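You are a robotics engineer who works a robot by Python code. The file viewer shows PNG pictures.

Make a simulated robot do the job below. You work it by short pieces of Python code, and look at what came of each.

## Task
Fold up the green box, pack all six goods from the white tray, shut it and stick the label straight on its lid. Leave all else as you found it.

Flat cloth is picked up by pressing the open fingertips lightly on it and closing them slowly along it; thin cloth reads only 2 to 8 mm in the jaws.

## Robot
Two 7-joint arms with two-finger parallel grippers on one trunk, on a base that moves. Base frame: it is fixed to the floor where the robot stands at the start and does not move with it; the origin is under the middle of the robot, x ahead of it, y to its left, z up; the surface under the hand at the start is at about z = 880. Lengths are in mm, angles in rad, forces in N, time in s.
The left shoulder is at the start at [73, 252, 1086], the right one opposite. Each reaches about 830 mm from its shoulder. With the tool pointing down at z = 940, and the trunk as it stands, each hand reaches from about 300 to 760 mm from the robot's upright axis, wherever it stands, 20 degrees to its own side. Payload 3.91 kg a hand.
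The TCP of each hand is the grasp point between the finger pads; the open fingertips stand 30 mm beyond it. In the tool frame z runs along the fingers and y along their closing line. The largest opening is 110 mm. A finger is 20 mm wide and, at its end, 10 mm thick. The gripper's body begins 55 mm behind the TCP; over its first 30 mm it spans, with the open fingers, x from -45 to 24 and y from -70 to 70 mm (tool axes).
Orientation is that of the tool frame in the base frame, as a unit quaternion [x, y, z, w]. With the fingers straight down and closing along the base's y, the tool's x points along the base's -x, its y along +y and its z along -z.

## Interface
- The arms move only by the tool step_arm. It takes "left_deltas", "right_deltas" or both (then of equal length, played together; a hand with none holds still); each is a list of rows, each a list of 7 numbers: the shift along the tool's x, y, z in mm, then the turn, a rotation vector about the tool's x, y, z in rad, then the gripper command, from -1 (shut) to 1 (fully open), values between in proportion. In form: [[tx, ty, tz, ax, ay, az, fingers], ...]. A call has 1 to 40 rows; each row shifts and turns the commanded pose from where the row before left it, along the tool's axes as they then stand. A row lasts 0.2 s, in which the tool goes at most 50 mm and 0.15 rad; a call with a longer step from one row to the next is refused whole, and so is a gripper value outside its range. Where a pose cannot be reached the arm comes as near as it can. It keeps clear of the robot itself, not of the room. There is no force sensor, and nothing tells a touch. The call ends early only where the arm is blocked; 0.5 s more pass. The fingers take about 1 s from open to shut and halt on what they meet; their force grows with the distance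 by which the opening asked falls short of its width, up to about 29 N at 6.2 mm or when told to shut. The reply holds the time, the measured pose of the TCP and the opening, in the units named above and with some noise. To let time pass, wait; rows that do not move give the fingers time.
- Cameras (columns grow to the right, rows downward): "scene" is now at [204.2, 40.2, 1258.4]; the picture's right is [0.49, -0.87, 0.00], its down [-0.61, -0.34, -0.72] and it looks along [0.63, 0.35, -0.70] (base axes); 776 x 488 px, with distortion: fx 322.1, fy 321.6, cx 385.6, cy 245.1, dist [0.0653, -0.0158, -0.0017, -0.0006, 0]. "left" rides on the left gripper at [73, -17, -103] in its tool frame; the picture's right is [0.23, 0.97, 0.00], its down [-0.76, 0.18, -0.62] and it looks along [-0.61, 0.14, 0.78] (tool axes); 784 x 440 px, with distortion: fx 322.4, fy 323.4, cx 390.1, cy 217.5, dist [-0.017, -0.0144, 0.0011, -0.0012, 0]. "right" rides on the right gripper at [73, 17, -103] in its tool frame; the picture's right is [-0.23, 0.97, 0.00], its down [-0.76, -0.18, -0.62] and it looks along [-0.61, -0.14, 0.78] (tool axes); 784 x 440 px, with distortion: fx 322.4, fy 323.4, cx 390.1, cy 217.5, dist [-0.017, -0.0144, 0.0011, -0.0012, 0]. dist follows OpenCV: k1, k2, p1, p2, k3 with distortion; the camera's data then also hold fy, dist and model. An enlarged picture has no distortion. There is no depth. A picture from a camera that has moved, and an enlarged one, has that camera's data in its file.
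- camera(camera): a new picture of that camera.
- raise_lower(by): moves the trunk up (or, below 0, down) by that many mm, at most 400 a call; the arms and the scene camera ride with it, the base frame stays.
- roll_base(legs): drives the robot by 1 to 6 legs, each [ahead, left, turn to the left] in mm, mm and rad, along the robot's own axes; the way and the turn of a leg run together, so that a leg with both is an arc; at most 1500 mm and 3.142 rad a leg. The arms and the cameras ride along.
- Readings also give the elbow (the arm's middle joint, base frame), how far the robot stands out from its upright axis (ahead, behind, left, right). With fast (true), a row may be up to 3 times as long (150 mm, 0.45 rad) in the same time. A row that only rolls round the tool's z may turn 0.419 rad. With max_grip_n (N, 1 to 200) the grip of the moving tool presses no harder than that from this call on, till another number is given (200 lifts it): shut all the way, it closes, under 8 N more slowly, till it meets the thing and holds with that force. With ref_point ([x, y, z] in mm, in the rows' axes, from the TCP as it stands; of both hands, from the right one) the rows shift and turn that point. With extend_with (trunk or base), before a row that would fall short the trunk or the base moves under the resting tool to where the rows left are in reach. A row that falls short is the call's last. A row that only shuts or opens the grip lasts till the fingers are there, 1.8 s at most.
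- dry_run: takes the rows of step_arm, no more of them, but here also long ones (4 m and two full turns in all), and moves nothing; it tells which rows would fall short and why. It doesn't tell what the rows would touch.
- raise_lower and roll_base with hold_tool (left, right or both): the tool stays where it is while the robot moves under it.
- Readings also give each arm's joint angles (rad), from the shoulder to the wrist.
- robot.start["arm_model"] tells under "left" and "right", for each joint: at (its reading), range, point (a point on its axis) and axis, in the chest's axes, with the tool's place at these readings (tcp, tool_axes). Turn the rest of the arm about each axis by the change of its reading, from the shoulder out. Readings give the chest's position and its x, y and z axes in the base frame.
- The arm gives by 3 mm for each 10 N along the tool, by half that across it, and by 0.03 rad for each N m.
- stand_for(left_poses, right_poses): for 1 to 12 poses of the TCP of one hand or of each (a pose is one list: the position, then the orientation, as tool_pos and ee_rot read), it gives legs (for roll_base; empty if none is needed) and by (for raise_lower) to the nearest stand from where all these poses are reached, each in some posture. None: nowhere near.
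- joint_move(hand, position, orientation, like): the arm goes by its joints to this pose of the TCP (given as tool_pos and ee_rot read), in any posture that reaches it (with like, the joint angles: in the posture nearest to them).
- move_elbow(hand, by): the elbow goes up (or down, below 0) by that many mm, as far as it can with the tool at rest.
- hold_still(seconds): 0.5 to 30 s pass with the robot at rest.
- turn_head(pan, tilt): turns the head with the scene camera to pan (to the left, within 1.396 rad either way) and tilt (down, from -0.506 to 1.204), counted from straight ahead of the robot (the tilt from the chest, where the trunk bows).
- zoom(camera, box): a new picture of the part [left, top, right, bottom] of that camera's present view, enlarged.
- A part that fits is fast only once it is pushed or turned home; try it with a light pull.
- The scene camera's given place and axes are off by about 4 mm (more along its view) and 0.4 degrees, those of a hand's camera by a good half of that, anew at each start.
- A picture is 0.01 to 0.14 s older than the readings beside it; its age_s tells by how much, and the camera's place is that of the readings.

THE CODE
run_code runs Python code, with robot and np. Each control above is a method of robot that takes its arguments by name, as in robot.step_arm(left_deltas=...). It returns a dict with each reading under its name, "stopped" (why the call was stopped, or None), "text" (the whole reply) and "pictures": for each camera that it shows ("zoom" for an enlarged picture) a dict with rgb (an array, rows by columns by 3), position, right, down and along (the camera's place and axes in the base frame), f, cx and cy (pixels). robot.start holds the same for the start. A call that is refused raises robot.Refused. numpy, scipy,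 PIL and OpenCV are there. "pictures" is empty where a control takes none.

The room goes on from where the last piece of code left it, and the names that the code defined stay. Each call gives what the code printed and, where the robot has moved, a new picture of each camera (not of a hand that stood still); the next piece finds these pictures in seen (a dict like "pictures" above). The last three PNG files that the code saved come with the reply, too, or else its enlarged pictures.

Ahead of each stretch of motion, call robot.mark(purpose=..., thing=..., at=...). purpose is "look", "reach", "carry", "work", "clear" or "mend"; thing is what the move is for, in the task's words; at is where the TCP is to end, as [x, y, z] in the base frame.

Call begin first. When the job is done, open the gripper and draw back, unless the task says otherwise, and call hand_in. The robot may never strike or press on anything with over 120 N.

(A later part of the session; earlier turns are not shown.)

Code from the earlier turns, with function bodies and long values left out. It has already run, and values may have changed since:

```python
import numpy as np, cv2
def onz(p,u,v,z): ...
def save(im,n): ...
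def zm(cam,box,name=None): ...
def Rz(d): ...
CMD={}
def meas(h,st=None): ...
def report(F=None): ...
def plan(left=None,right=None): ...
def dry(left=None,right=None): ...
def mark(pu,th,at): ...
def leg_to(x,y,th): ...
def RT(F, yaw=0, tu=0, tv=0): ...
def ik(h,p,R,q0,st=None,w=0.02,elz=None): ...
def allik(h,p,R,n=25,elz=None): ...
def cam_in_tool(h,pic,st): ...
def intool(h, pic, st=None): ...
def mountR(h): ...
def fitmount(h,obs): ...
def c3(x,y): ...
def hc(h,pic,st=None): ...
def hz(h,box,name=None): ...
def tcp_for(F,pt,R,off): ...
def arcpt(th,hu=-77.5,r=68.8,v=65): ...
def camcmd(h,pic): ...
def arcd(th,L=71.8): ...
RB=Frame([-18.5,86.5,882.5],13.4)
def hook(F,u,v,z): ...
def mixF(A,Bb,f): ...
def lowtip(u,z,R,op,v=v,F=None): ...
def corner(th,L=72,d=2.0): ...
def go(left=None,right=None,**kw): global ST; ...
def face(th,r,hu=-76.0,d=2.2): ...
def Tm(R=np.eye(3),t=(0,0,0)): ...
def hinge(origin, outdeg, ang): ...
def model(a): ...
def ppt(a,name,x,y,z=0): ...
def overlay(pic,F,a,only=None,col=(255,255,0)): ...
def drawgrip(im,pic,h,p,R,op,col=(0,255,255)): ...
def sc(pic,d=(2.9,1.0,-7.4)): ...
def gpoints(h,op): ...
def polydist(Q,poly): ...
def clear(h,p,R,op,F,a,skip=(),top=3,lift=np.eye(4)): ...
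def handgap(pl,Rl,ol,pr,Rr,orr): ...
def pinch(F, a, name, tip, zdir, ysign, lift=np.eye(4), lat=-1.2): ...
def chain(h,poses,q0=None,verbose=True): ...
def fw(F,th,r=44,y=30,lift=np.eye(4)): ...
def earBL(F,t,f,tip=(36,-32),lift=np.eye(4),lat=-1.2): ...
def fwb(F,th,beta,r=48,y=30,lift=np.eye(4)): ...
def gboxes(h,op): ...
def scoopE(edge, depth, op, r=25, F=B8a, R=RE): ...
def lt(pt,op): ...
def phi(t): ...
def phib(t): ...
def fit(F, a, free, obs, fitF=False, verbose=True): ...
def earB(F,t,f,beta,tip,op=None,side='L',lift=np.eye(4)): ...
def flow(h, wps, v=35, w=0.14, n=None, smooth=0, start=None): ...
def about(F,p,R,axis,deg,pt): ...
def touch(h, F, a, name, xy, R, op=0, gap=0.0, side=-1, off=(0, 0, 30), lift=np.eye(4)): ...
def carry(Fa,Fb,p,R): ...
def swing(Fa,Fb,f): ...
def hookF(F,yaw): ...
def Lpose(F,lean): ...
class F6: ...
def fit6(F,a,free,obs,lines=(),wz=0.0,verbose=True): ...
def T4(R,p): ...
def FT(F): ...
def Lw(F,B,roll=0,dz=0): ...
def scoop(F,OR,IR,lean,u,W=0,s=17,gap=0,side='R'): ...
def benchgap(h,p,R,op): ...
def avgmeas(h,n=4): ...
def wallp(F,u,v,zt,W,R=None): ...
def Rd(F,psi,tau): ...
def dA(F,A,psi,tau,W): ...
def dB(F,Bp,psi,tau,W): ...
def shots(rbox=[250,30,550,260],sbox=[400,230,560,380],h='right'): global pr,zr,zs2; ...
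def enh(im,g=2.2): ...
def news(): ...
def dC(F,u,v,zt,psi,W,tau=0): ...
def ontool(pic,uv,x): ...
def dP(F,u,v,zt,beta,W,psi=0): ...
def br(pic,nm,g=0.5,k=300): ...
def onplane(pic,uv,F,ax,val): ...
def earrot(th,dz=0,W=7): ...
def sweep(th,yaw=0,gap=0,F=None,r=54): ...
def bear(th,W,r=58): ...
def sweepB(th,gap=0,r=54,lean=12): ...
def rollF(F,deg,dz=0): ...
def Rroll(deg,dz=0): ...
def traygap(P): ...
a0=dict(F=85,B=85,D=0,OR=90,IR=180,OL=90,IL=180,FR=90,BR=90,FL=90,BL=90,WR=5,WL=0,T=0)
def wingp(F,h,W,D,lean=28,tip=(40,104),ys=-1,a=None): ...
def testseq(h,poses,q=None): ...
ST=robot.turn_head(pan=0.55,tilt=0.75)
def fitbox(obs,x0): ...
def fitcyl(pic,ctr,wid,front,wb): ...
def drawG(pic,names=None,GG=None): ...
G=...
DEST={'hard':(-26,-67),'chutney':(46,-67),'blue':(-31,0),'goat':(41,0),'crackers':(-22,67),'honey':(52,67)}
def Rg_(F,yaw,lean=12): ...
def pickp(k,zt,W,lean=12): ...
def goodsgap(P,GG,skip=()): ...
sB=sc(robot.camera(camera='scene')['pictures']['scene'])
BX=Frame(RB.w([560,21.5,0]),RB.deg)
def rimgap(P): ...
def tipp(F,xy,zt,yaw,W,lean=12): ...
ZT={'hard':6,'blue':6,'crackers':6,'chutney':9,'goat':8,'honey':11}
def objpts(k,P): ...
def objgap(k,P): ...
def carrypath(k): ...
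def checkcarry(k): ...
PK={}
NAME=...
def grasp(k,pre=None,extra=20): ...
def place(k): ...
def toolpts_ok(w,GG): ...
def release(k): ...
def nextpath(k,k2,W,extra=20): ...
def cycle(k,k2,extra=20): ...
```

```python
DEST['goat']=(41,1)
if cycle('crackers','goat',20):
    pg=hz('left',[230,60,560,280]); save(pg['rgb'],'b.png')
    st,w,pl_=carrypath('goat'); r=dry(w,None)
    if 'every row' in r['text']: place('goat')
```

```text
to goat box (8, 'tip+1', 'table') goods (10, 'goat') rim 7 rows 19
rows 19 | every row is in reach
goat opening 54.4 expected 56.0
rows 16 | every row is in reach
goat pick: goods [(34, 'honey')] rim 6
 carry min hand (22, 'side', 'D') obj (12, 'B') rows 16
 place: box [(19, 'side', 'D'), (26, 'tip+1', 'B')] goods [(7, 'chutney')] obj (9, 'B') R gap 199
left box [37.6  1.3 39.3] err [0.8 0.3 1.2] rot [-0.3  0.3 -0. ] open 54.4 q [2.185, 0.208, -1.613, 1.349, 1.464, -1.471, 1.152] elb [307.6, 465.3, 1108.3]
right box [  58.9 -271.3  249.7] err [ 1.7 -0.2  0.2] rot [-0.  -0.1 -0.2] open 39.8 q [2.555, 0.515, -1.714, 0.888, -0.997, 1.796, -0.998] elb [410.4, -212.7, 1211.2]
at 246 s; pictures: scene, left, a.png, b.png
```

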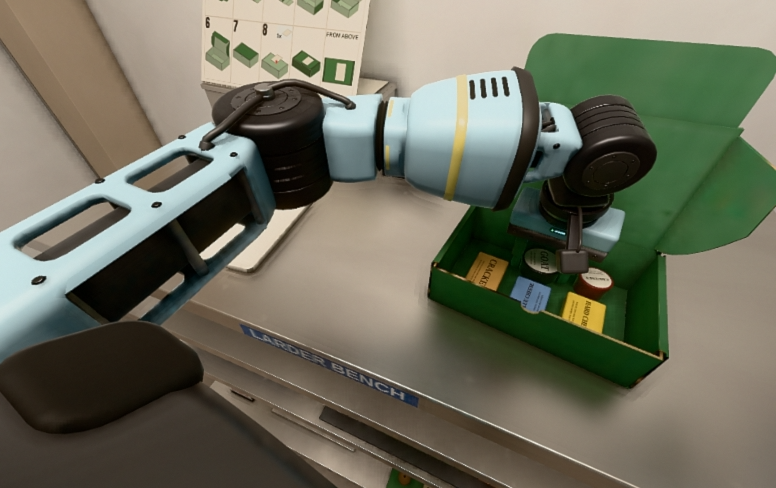

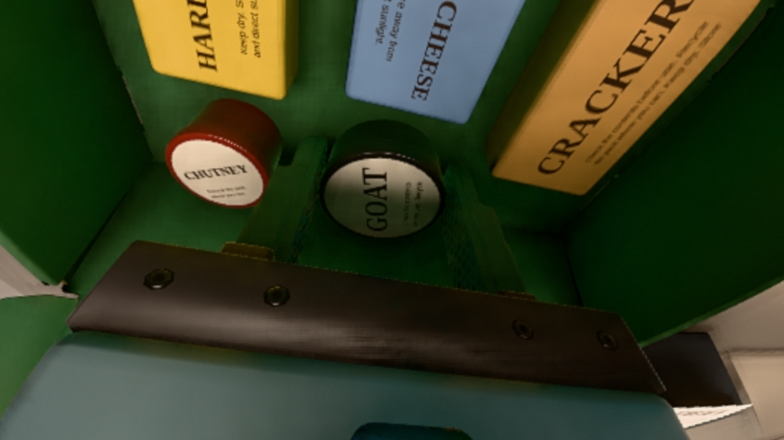

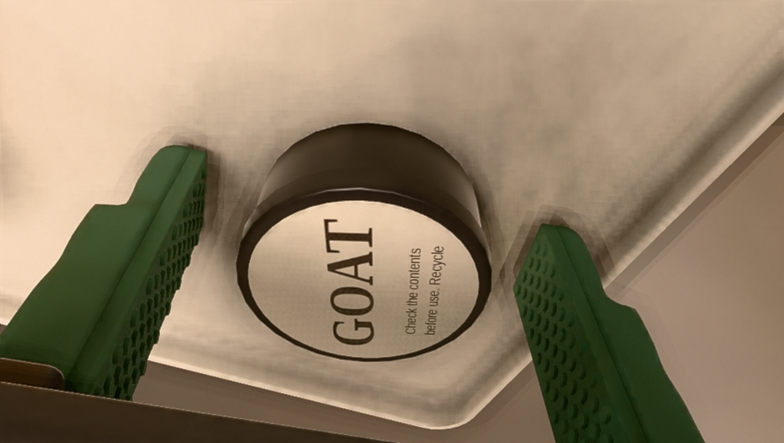

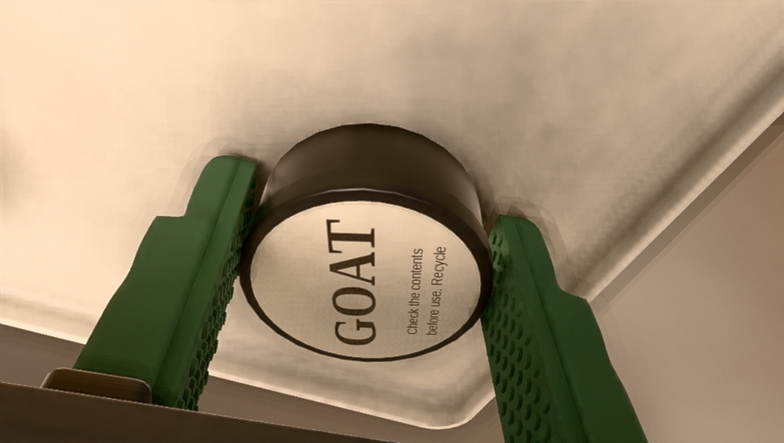

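```python
pl=hc('left',seen['left'])
for uv in((492,176),(585,196),(346,95),(467,124)): print(BX.l(onz(pl,*uv,882.5+22)).round(1))
print('goat',BX.l(onz(pl,383,198,882.5+24)).round(1),'back crease',BX.l(onz(pl,565,232,882.5)).round(1))
G['goat'][3:5]=54.5; G['honey'][3:5]=40
if cycle('goat','honey',20):
    pg=hz('left',[230,60,560,280]); save(pg['rgb'],'b.png')
```

```text
[23.8 43.1 22. ]
[23.6 87.3 22. ]
[  3.  -20.7  22. ]
[ 3.2 23.3 22. ]
goat [47.2  1.7 24. ] back crease [ 71.  118.1   0. ]
to honey box (11, 'tip+1', 'table') goods (10, 'honey') rim 10 rows 16
rows 16 | every row is in reach
honey opening 40.5 expected 40.0
at 252 s; pictures: scene, left, a.png, b.png
```

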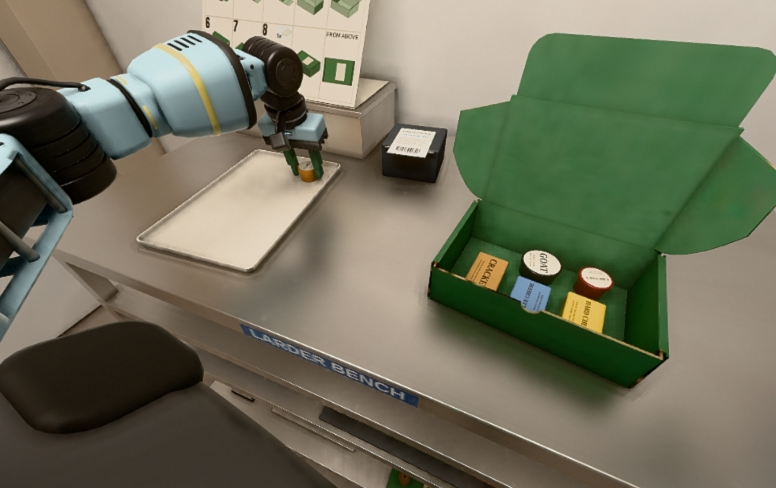

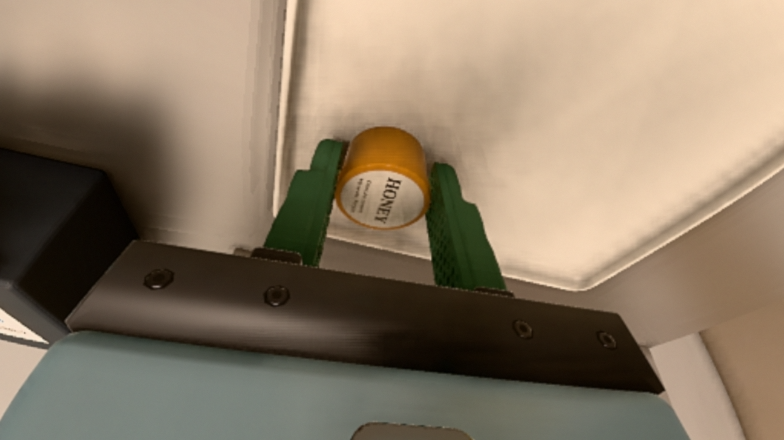

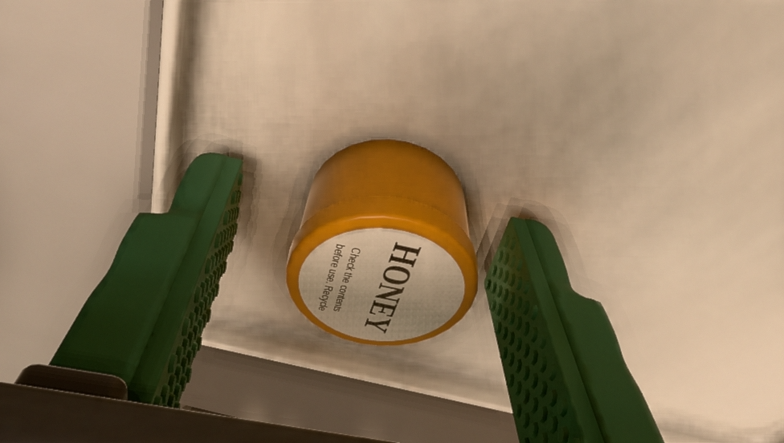

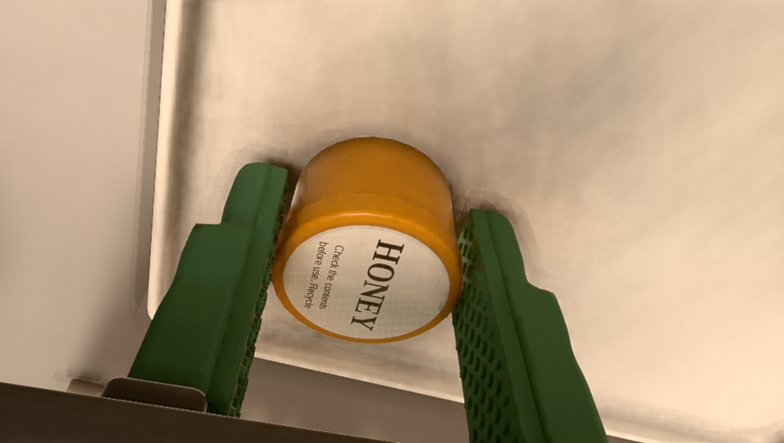

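```python
offs=[]
for H in(26,29,32):
    c=RB.l(onz(pg,367,279,882.5+H)); d=np.linalg.norm(onz(pg,273,275,882.5+H)-onz(pg,462,285,882.5+H)); o=(c[:2]-G['honey'][:2])@Rz(18)[:2,:2]; print(H,o.round(1),round(d,1)); offs.append((abs(d-40.8),o[0]))
o=min(offs)[1]; DEST['honey']=(float(np.clip(50-o,44,54)),68); print(DEST['honey'])
st,w,pl_=carrypath('honey'); r=dry(w,None)
if 'every row' in r['text']: place('honey')
```

```text
26 [ 3.8 -0.5] 41.7
29 [ 0.7 -1. ] 40.4
32 [-2.4 -1.5] 39.1
(49.29976504589048, 68)
rows 13 | every row is in reach
honey pick: goods [] rim 9
 carry min hand (9, 'shank+1', 'IL') obj (11, 'B') rows 13
 place: box [(6, 'shank+1', 'IL'), (6, 'mount+1', 'SL')] goods [(6, 'goat')] obj (8, 'B') R gap 254
left box [45.3 66.6 41.8] err [ 0.2 -1.4  0.7] rot [-0.2 -0.1  0.1] open 40.5 q [2.19, 0.372, -1.607, 1.445, 1.461, -1.471, 1.086] elb [283.4, 514.2, 1105.5]
right box [  59.  -271.2  249.8] err [ 1.7 -0.1  0.3] rot [-0.  -0.1 -0.2] open 39.8 q [2.562, 0.513, -1.714, 0.883, -0.997, 1.799, -0.998] elb [413.6, -210.7, 1211.5]
at 256 s; pictures: scene, left
```

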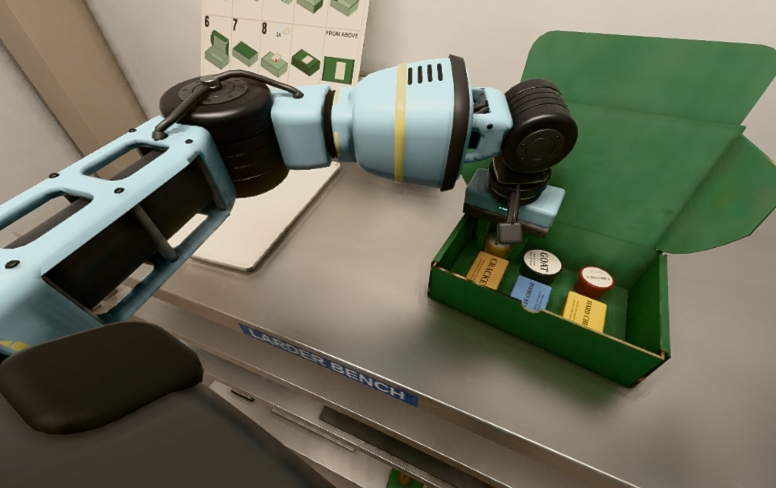

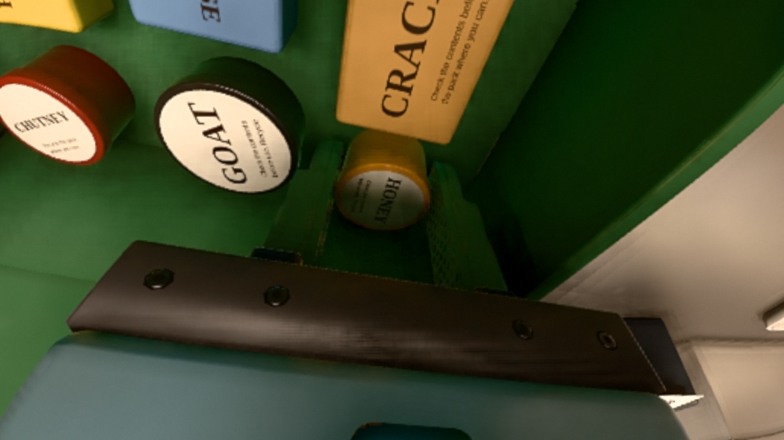

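```python
W=release('honey')
mark('look','green box: lid and wings',meas('left')[0])
ST=robot.turn_head(pan=0.1,tilt=0.72)
sC=sc(robot.camera(camera='scene')['pictures']['scene'])
obs=[(sB,'WL',63,-123,(460,110)),(sB,'WL',63,-66,(454,148)),(sB,'D',151.5,110.5,(514,97)),(sB,'D',151.5,-110.5,(742,128)),(sB,'B',72.5,119.5,(478,198)),(sB,'B',72.5,-119.5,(664,253))]
a1,_=fit(BX,a0,['B','D','WL'],obs)
save(overlay(sC,BX,a1),'o1.png')
zc=sc(zm('scene',[440,40,640,290])); save(zc['rgb'],'zc.png')
```

```text
{'B': 82.5, 'D': 0.3, 'WL': 4.2}  res [ 3.5  0.1  0.1  3.6  1.6 -3.5  2.   2.9  1.1  0.6 -2.3  0.2]
at 258 s; pictures: scene, left, o1.png, zc.png
```

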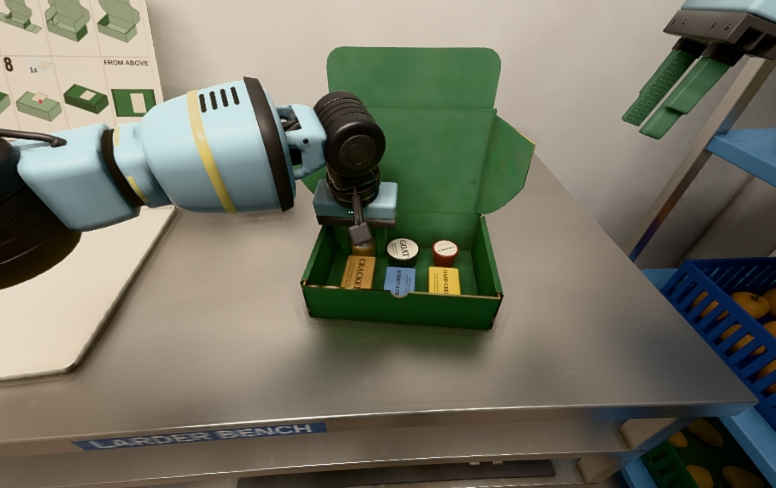

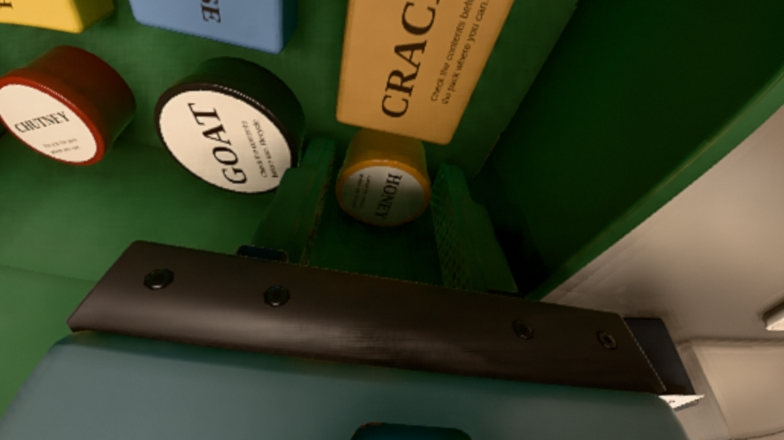

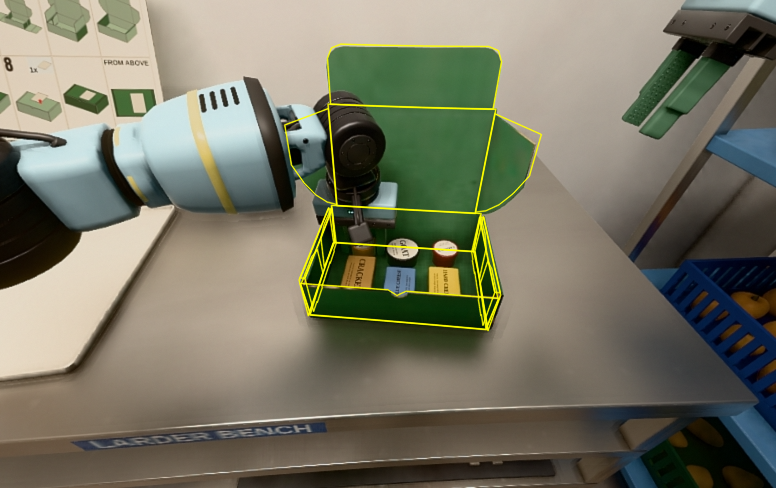

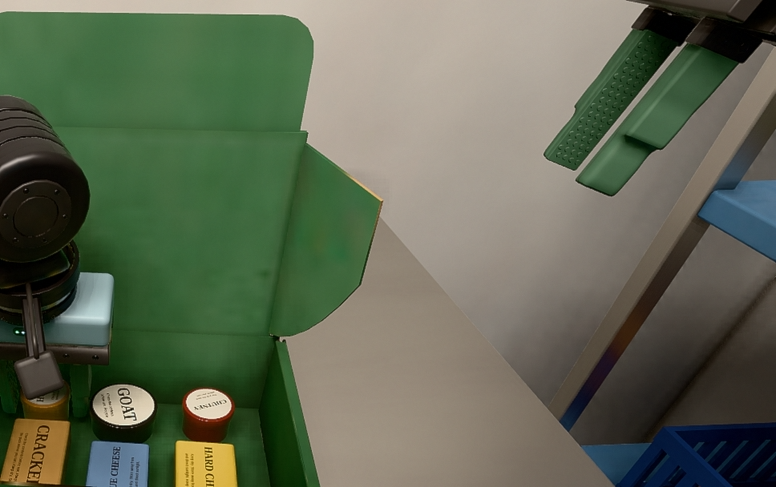

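```python
obs2=obs+[(zc,'WR',63,123,(382,202)),(zc,'WR',63,66,(361,286)),(zc,'WR',0,146,(307,143)),(zc,'D',151.5,-110.5,(307,132)),(zc,'WR',0,2,(272,335)),(zc,'T',52,-106,(314,47)),(sC,'F',72,119.5,(503,298)),(sC,'F',72,-119.5,(301,283)),(sC,'bottom',-77.5,-119.5,(492,329)),(sC,'bottom',-77.5,119.5,(309,317))]
a1,BY=fit(BX,a1,['B','D','WL','WR','T','F'],obs2,fitF=True)
def wp_(h,W,D,lean=18,tip=(42,103),back=0,F=None,a=None):
    F=F or BY; a_=dict(a or a1,D=D,WL=W,WR=W); s,c=np.sin(np.radians(lean)),np.cos(np.radians(lean))
    p,R=pinch(F,a_,'WL',(tip[0],-tip[1]),(-s,c),-1,lat=0) if h=='left' else pinch(F,a_,'WR',tip,(-s,-c),-1,lat=0)
    return p-R[:,2]*back,R
preL=(*wp_('left',a1['WL'],a1['D'],back=42),36); preR=(*wp_('right',a1['WR'],a1['D'],back=42),36)
d=DEST['honey']
W_=[tipp(BX,d,50,0,W),tipp(BX,(d[0]-6,d[1]),108,0,W),(BY.w([25,125,205]),RT(BY,-35,8,-6),40),(preL[0]+BY.R@[-28,14,8],RT(BY,-75,0,-15),36),preL]
wl=flow('left',W_,v=42,smooth=1); wr=flow('right',[preR],v=20)
wr=[(*CMD['right'],len(wl)-len(wr))]+wr
print([clear('left',*P[:3],BY,a1,top=1)[0] for P in wl]); print([clear('right',*P[:3],BY,a1,top=1)[0] for P in wr])
print(BY.l(preL[0]).round(0),BY.l(preR[0]).round(0)); dry(wl,wr);
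```

```text
{'B': 81.8, 'D': 2.0, 'WL': -2.2, 'WR': 45.8, 'T': 8.6, 'F': 86.8} [-2.7 -2.   1. ] res [ 3.3  1.1  0.4  4.2 -0.4 -1.2  3.1  4.2  0.1  2.9 -1.7  0.4  0.1 -1.5
 -1.3 -1.3 -2.5 -1.4 -1.2  0.3 -3.9 -2.5  2.5 -1.5 -2.  -1.2  0.9  2.1
 -5.5  1.   3.5  0.8]
[(4, 'shank+1', 'IL'), (10, 'tip+1', 'IL'), (26, 'side', 'D'), (29, 'side', 'T'), (31, 'side', 'T'), (34, 'side', 'T'), (34, 'side', 'T'), (32, 'tip+1', 'WL'), (25, 'tip+1', 'WL'), (15, 'tip+1', 'WL'), (15, 'tip+1', 'WL'), (19, 'tip+1', 'WL'), (23, 'tip+1', 'WL'), (21, 'tip+1', 'WL'), (22, 'tip+1', 'WL')]
[(100, 'tip-1', 'WR'), (88, 'tip-1', 'WR'), (68, 'tip-1', 'WR'), (49, 'tip-1', 'WR'), (34, 'tip-1', 'WR'), (24, 'tip-1', 'WR'), (22, 'tip-1', 'WR'), (22, 'tip+1', 'WR')]
[109. 175. 242.] [  61. -155.  247.]
rows 15 | left hand would fall short: row 15 (row 15: joint 6 at its end (1 is at the shoulder); short by 7.0 mm and 0.052 rad; no clear posture reaches the last pose from here; it does with the base 100.0 mm ahead and 0.0 to the left; it does with the tool turned by [0.454, -0.262, 0.07] rad about the base axes; with extend_with the robot looks for a place from which the rows are in reach)
at 258 s; pictures: scene
```

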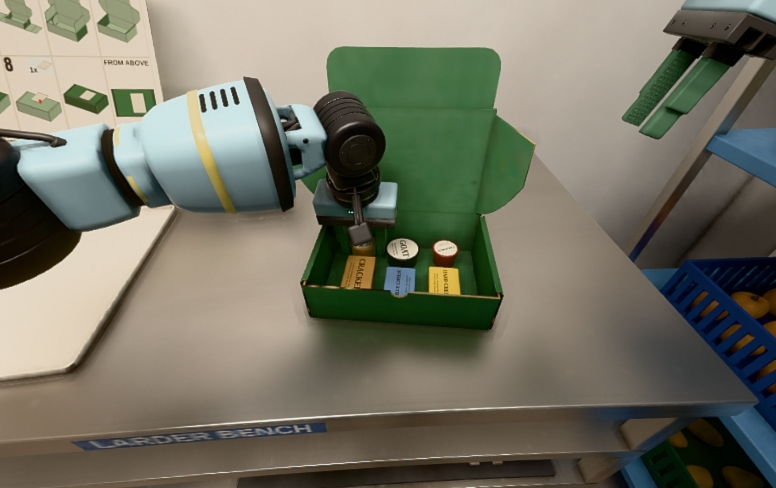

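```python
a1,BY=fit(BX,dict(a1,F=85),['B','D','WL','WR','T'],obs2,fitF=False)
preL=(*wp_('left',8,5,lean=32,tip=(76,120)),42); preR=(*wp_('right',a1['WR'],a1['D']+2,lean=22,back=42),42)
W_=[tipp(BX,d,50,0,W),tipp(BX,(d[0]-6,d[1]),108,0,W),(BY.w([22,140,185]),RT(BY,-35,8,-10),42),(preL[0]+BY.R@[-40,26,2],RT(BY,-72,0,-28),42),(preL[0]+BY.R@[-4,14,4],preL[1],42),preL]
wl=flow('left',W_,v=42,smooth=1); wr=flow('right',[preR],v=24)
wr=[(*CMD['right'],len(wl)-len(wr))]+wr
print([clear('left',*P[:3],BY,a1,top=1)[0] for P in wl]); print([clear('right',*P[:3],BY,a1,top=1)[0] for P in wr])
print(BY.l(preL[0]).round(0),BY.l(preR[0]).round(0))
seq=[(8,5),(40,5),(65,7),(90,12),(93,25),(93,40),(93,56)]
tl=[(*wp_('left',W_a,D_,lean=30),0,2) for W_a,D_ in seq]; tr=[(*wp_('right',max(W_a,45),D_,lean=22),0,2) for W_a,D_ in seq]
dry(wl+tl,wr+tr);
print([clear('left',*P[:2],2,BY,dict(a1,WL=s_[0],D=s_[1]),skip=('WL',),top=1)[0] for P,s_ in zip(tl,seq)])
print([clear('right',*P[:2],2,BY,dict(a1,WR=max(s_[0],45),D=s_[1]),skip=('WR',),top=1)[0] for P,s_ in zip(tr,seq)])
print([handgap(*P[:2],2,*Q[:2],2) for P,Q in zip(tl,tr)])
```

```text
{'B': 83.7, 'D': -0.1, 'WL': 1.5, 'WR': 44.8, 'T': 9.4}  res [ 3.1  0.3  0.   3.5  0.5 -2.6  3.4  4.4  0.6  1.2 -2.1  1.3  0.3 -1.3
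 -1.2 -0.8 -2.4 -1.2 -1.1  0.4 -4.1 -1.8  2.7 -1.3 -5.6 -0.  -1.8 -0.
 -9.4  0.1  1.4 -3.7]
[(5, 'shank+1', 'IL'), (12, 'tip+1', 'IL'), (29, 'side', 'WL'), (31, 'side', 'WL'), (36, 'tip+1', 'WL'), (38, 'tip+1', 'WL'), (36, 'tip+1', 'WL'), (36, 'tip+1', 'WL'), (34, 'tip+1', 'WL'), (36, 'tip+1', 'WL'), (39, 'tip+1', 'WL'), (40, 'tip+1', 'WL'), (24, 'tip+1', 'WL'), (7, 'tip+1', 'WL')]
[(100, 'tip-1', 'WR'), (85, 'tip-1', 'WR'), (63, 'tip-1', 'WR'), (42, 'tip-1', 'WR'), (27, 'tip-1', 'WR'), (25, 'tip-1', 'WR'), (22, 'tip+1', 'WR')]
[ 76. 202. 218.] [  50. -159.  245.]
rows 34 | every row is in reach
[(33, 'tip-1', 'D'), (33, 'tip+1', 'D'), (33, 'tip-1', 'D'), (33, 'tip-1', 'D'), (33, 'tip-1', 'D'), (33, 'tip-1', 'D'), (22, 'tip+1', 'SL')]
[(33, 'tip+1', 'D'), (33, 'tip+1', 'D'), (33, 'tip+1', 'D'), (32, 'cam', 'T'), (32, 'cam', 'T'), (32, 'cam', 'T'), (22, 'tip+1', 'SR')]
[266, 233, 171, 111, 100, 100, 100]
at 258 s; pictures: scene
```

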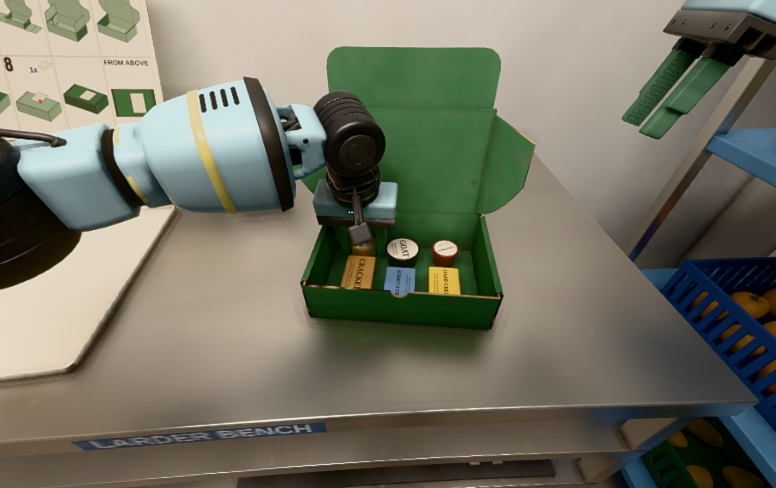

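```python
preL=(*wp_('left',4,2,lean=32,tip=(78,120)),44)
W_=[tipp(BX,d,50,0,W),tipp(BX,(d[0]-6,d[1]),108,0,W),(BY.w([22,140,185]),RT(BY,-35,8,-10),44),(preL[0]+BY.R@[-44,26,2],RT(BY,-72,0,-28),44),(preL[0]+BY.R@[-4,14,4],preL[1],44),preL]
wl=flow('left',W_,v=42,smooth=1); wr=flow('right',[preR],v=24); wr=[(*CMD['right'],len(wl)-len(wr))]+wr
r=dry(wl,wr)
if 'every row' in r['text']:
    mark('reach','green box: both wings of the lid',preL[0])
    go(wl,wr,max_grip_n=200); report(BY)
    pl=hc('left',robot.camera(camera='left')['pictures']['left']); pr=hc('right',robot.camera(camera='right')['pictures']['right']); sC=sc(robot.camera(camera='scene')['pictures']['scene'])
    save(overlay(pl,BY,a1,only=['WL','D','T','SL','F']),'o1.png'); save(overlay(pr,BY,a1,only=['WR','D','T','SR','F']),'o2.png')
```

```text
rows 15 | every row is in reach
left box [ 91.7 204.2 216.7] err [ 1.9  0.  -0.9] rot [0.1 0.2 0.1] open 44.8 q [2.264, 0.471, -1.199, 0.78, 1.901, -1.801, -1.011] elb [257.8, 541.0, 1145.2]
right box [  49.7 -158.5  245.1] err [-0.2  0.9  0.1] rot [-0.1  0.  -0. ] open 42.0 q [2.656, 0.476, -1.806, 1.269, -1.061, 1.412, -0.003] elb [399.6, -201.8, 1242.2]
at 262 s; pictures: scene, right, left, o1.png, o2.png
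```

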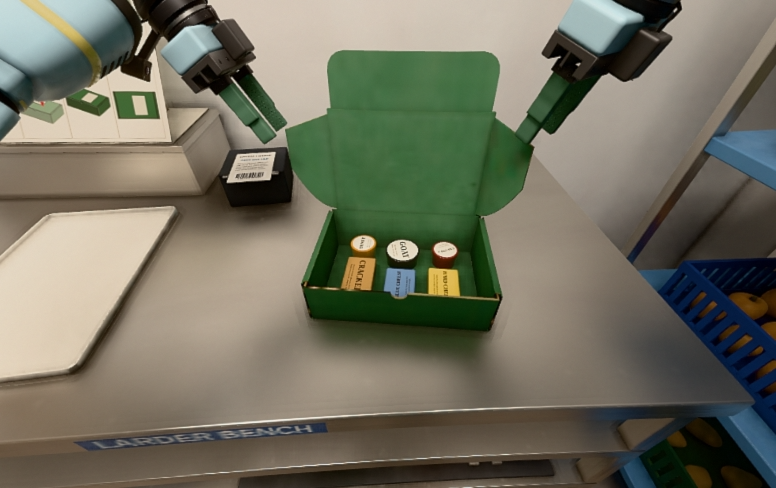

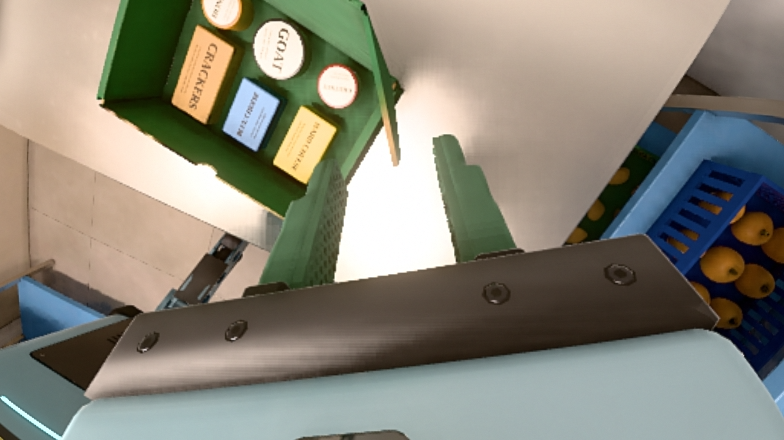

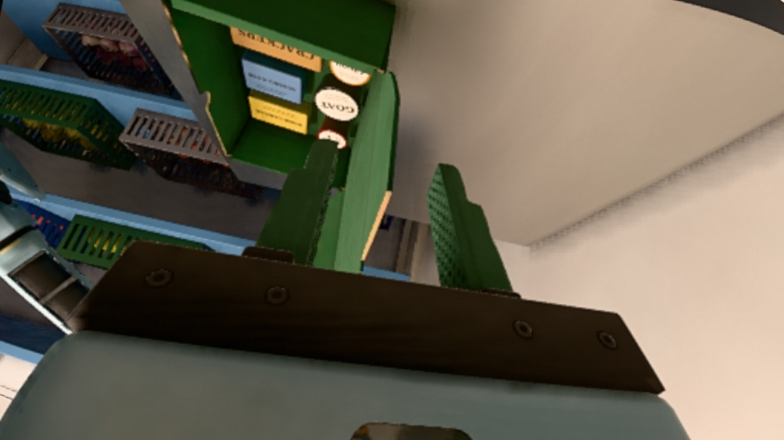

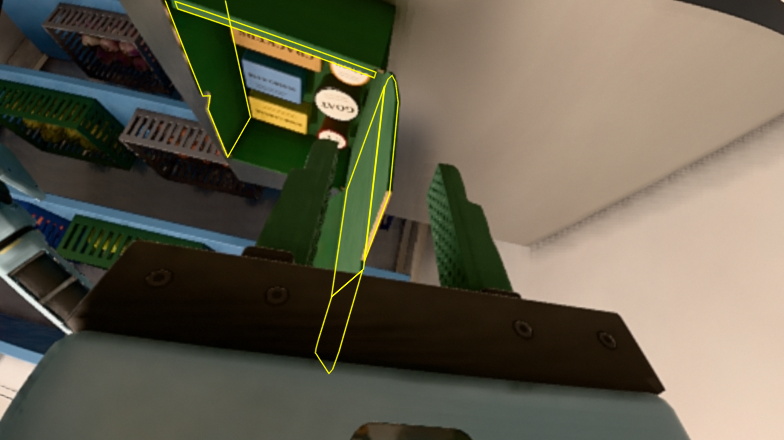

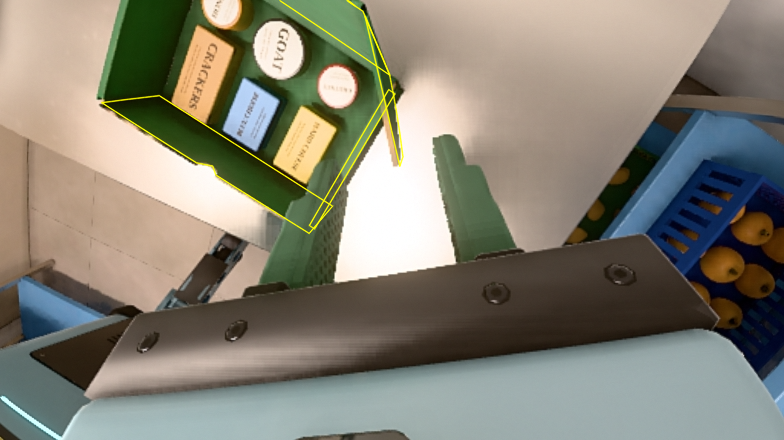

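```python
zlab2=sc(zm('scene',[210,135,300,210])); save(zlab2['rgb'],'lab.png')
def AA(**k): return dict(a1,**k)
def WLp(W,D,B,**k): return wp_('left',W,D,lean=30,tip=(42,103),a=AA(B=B),**k)
def WRp(W,D,B,**k): return wp_('right',W,D,lean=36,tip=(48,100),a=AA(B=B),**k)
B0=a1['B']
inL=flow('left',[(*WLp(3,1,B0),24)],v=14,w=0.08); inR=flow('right',[(*wp_('right',45,0.5,lean=28,tip=(53,120)),34),(*WRp(45,1,B0),24)],v=14,w=0.08,smooth=1)
seq=[(3,45,1,B0),(25,56,2,B0),(47,68,4,B0),(70,80,7,B0+0.5),(91,91,12,B0+1),(92,92,26,86),(92,92,43,87.5)]
stL=(*WLp(3,1,B0),0); stR=(*WRp(45,1,B0),0)
fl=[];fr=[]
for i,(s0_,s1_) in enumerate(zip(seq[:-1],seq[1:])):
    n=3
    for j in range(1,n+1):
        s_=np.array(s0_)+(np.array(s1_)-np.array(s0_))*j/n
        fl.append((*WLp(s_[0],s_[2],s_[3]),0,1)); fr.append((*WRp(s_[1],s_[2],s_[3]),0,1))
n=max(len(inL),len(inR)); inL+= [inL[-1]]*(n-len(inL)); inR+=[inR[-1]]*(n-len(inR))
dry(inL+fl,inR+fr)
aE=AA(B=87.5,D=43,WL=92,WR=92)
print(clear('left',*fl[-1][:2],2,BY,aE,skip=('WL',)),clear('right',*fr[-1][:2],2,BY,aE,skip=('WR',)),handgap(*fl[-1][:2],2,*fr[-1][:2],2))
for T_ in(30,50,70,90,104): print(T_,clear('right',*fr[-1][:2],2,BY,dict(aE,T=T_),skip=('WR',),top=2))
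```

```text
rows 23 | every row is in reach
[(33, 'tip-1', 'D'), (33, 'tip+1', 'D'), (38, 'side', 'T')] [(32, 'tip+1', 'SR'), (34, 'tip-1', 'SR'), (35, 'tip+1', 'OR')] 103
30 [(32, 'tip+1', 'SR'), (34, 'tip-1', 'SR')]
50 [(29, 'rail', 'T'), (32, 'tip+1', 'SR')]
70 [(16, 'rail', 'T'), (17, 'mount-1', 'T')]
90 [(4, 'shank-1', 'T'), (12, 'shank+1', 'T')]
104 [(0, 'shank-1', 'T'), (8, 'shank+1', 'T')]
at 262 s; pictures: scene, lab.png
```

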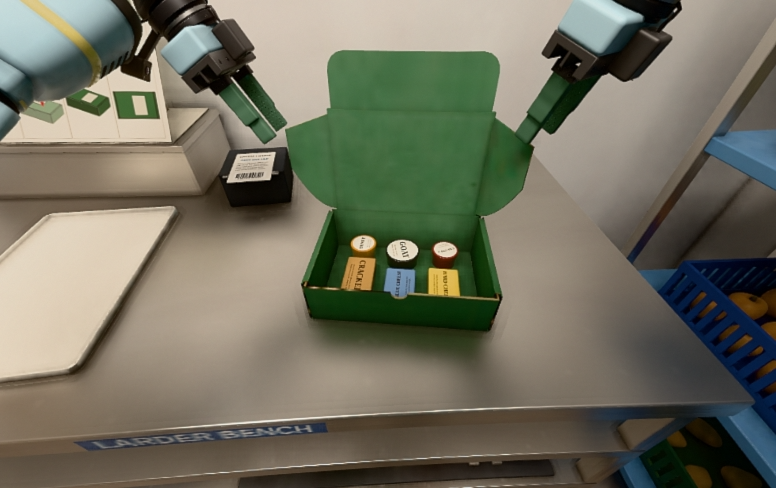

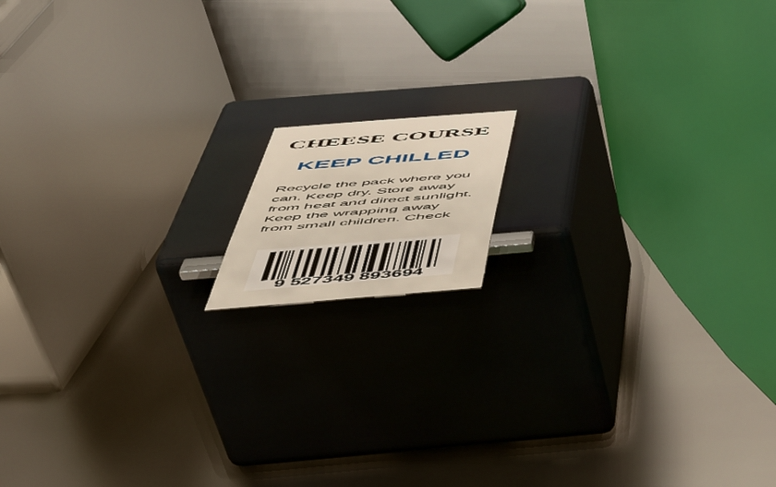

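```python
def WRp(W,D,B,**k): return wp_('right',W,D,lean=36,tip=(48,93),a=AA(B=B),**k)
inL=flow('left',[(*WLp(3,0.5,B0),22)],v=14,w=0.08); inR=flow('right',[(*wp_('right',45.5,0.5,lean=28,tip=(53,118)),34),(*WRp(45.5,0.5,B0),22)],v=14,w=0.08,smooth=1)
mark('reach','green box: both wings of the lid',inL[-1][0])
ok=go(inL,inR)
if ok: go([(*inL[-1][:2],0,1)],[(*inR[-1][:2],0,1)],max_grip_n=14)
report(BY)
pl=hc('left',robot.camera(camera='left')['pictures']['left']); pr=hc('right',robot.camera(camera='right')['pictures']['right'])
```

```text
left box [ 96.6 165.5 199.3] err [ 1.1 -1.9 -1.4] rot [-0.4  0.5 -0.1] open 2.8 q [2.241, 0.386, -1.204, 0.74, 1.878, -1.792, -0.995] elb [275.6, 518.2, 1138.4]
right box [  51.6 -156.5  194.1] err [ 0.8 -0.   0.6] rot [ 0.3  0.1 -0.3] open 2.5 q [2.583, 0.641, -1.826, 1.545, -1.18, 1.061, 0.112] elb [399.4, -256.7, 1209.8]
at 265 s; pictures: scene, right, left
```

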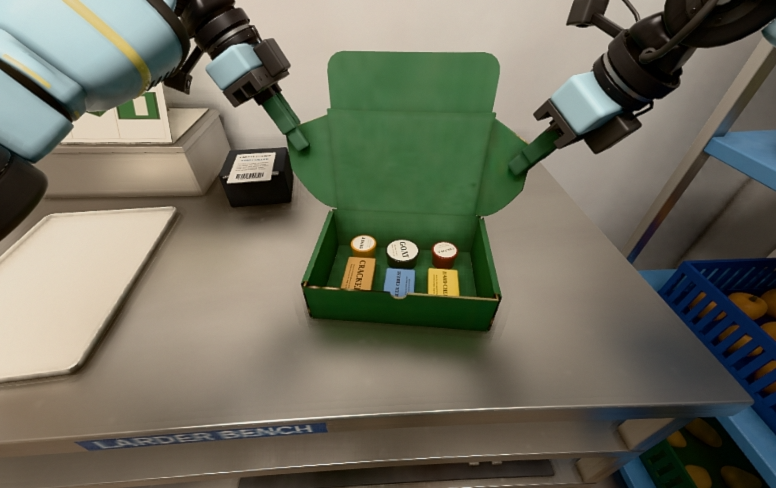

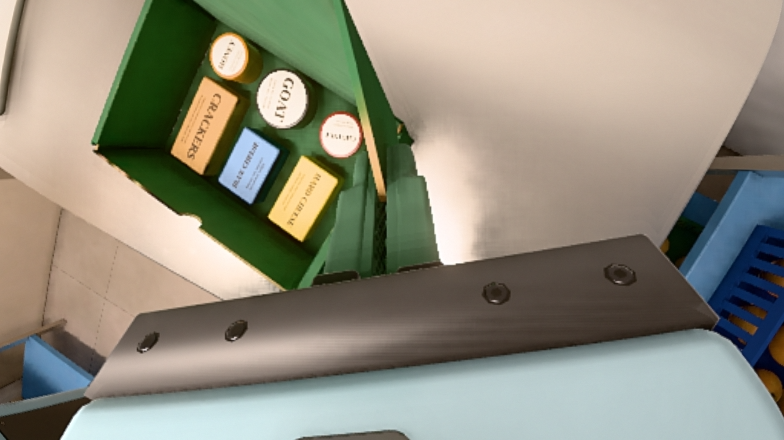

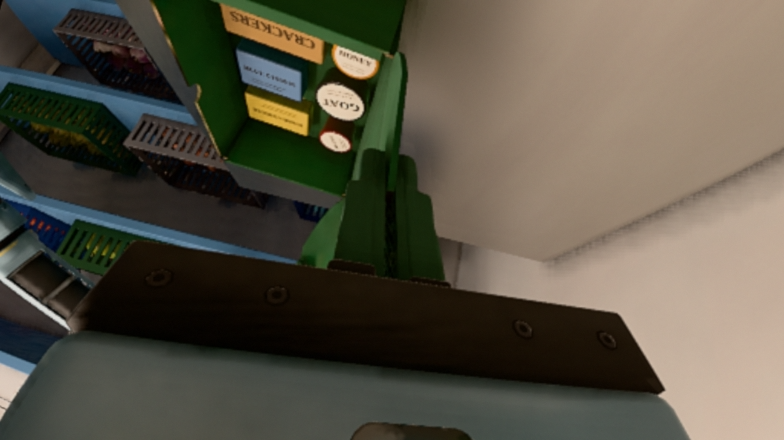

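```python
seq=[(3,45.5,0.5,B0),(25,56,2,B0),(47,68,4,B0),(70,80,7,B0+0.5),(92,92,13,B0+1),(92.5,92.5,27,86),(92.5,92.5,43,87.5)]
fl=[];fr=[]
for s0_,s1_ in zip(seq[:-1],seq[1:]):
    for j in range(1,4):
        s_=np.array(s0_)+(np.array(s1_)-np.array(s0_))*j/3
        fl.append((*WLp(s_[0],s_[2],s_[3]),0,1)); fr.append((*WRp(s_[1],s_[2],s_[3]),0,1))
r=dry(fl,fr)
if 'every row' in r['text']:
    mark('work','green box: fold both wings in',fl[11][0])
    go(fl[:12],fr[:12]); report(BY)
    pl=hc('left',robot.camera(camera='left')['pictures']['left']); pr=hc('right',robot.camera(camera='right')['pictures']['right'])
    zc=sc(zm('scene',[280,120,520,340])); aF=AA(B=B0+1,D=13,WL=92,WR=92); save(overlay(zc,BY,aF,only=['WL','WR','SL','SR','F']),'o1.png')
```

```text
rows 18 | every row is in reach
left box [ 13.3 109.6 192.2] err [ 2.8  1.1 -0.2] rot [-0.   0.2  0.5] open 2.8 q [2.398, 0.59, -1.494, 1.871, 1.237, -1.559, 1.314] elb [227.0, 569.9, 1168.7]
right box [   5.9 -108.4  180.5] err [ 2.3 -0.2  0.9] rot [ 0.1 -0.2 -0.1] open 2.5 q [2.641, 0.466, -1.831, 1.925, -1.902, 1.332, 1.566] elb [400.2, -199.1, 1235.5]
at 268 s; pictures: scene, right, left, o1.png
```

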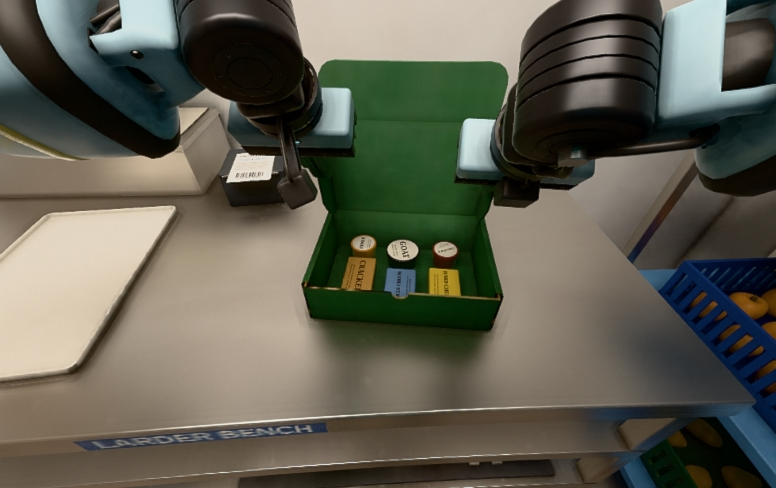

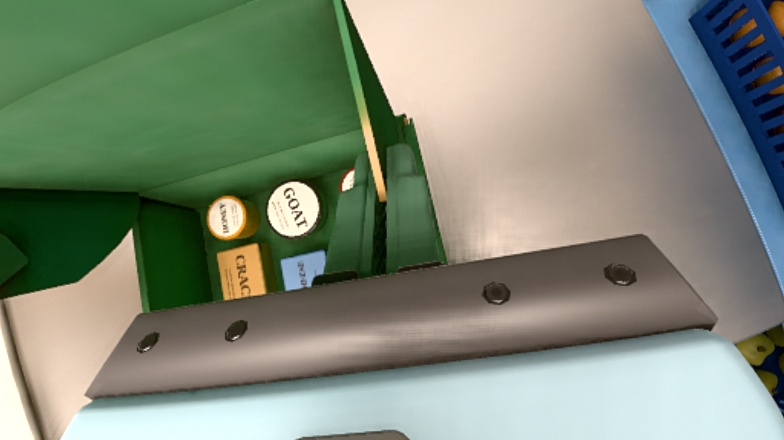

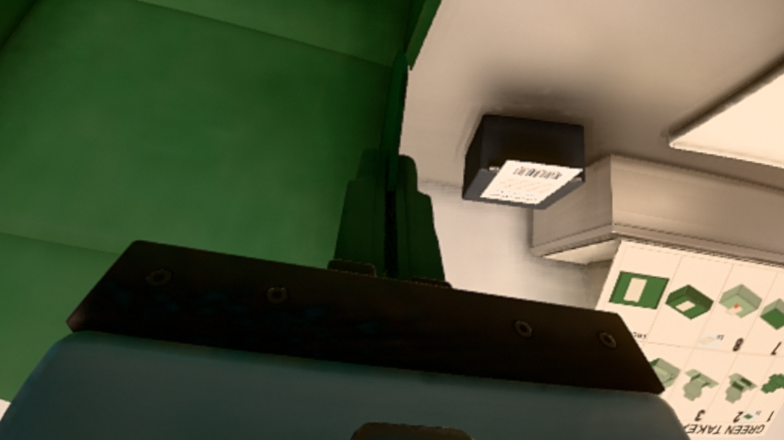

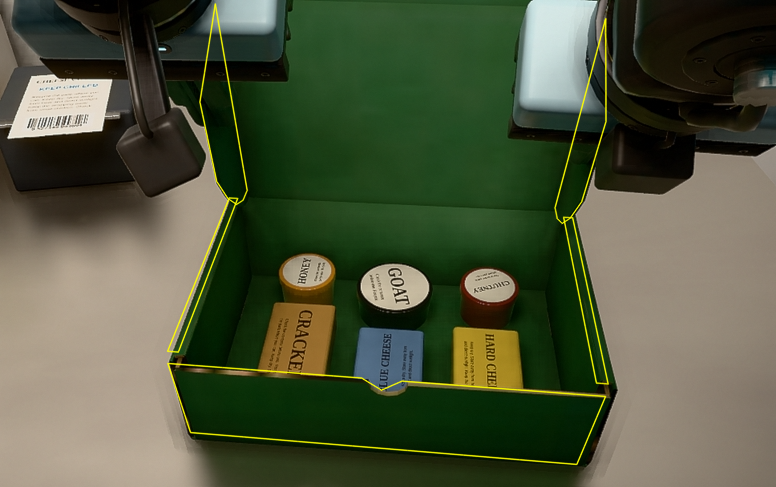

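```python
zlabL=hz('left',[455,105,600,220]); save(zlabL['rgb'],'lab.png')
mark('work','green box: swing the lid forward, wings inside the walls',fl[-1][0])
go(fl[12:],fr[12:]); report(BY)
pl=hc('left',robot.camera(camera='left')['pictures']['left']); pr=hc('right',robot.camera(camera='right')['pictures']['right']); sC=sc(robot.camera(camera='scene')['pictures']['scene'])
aE=AA(B=87.5,D=43,WL=92,WR=92); save(overlay(sC,BY,aE,only=['WL','WR','SL','SR','F','T','D']),'o1.png')
save(overlay(pr,BY,aE,only=['WL','WR','SL','SR','F','T','D']),'o2.png')
```

```text
left box [-45.3 108.9 135.5] err [1.1 0.8 2. ] rot [-0.3 -0.4  0.7] open 2.8 q [2.265, 0.649, -1.738, 2.388, 0.393, -1.702, 1.803] elb [228.3, 585.3, 1122.1]
right box [ -45.6 -107.1  119.6] err [-0.3  0.5  0.6] rot [ 0.4 -0.9 -0.2] open 2.5 q [2.512, 0.367, -2.091, 2.32, -2.751, 1.712, 2.183] elb [425.3, -165.0, 1196.0]
at 270 s; pictures: scene, right, left, lab.png, o1.png, o2.png
```

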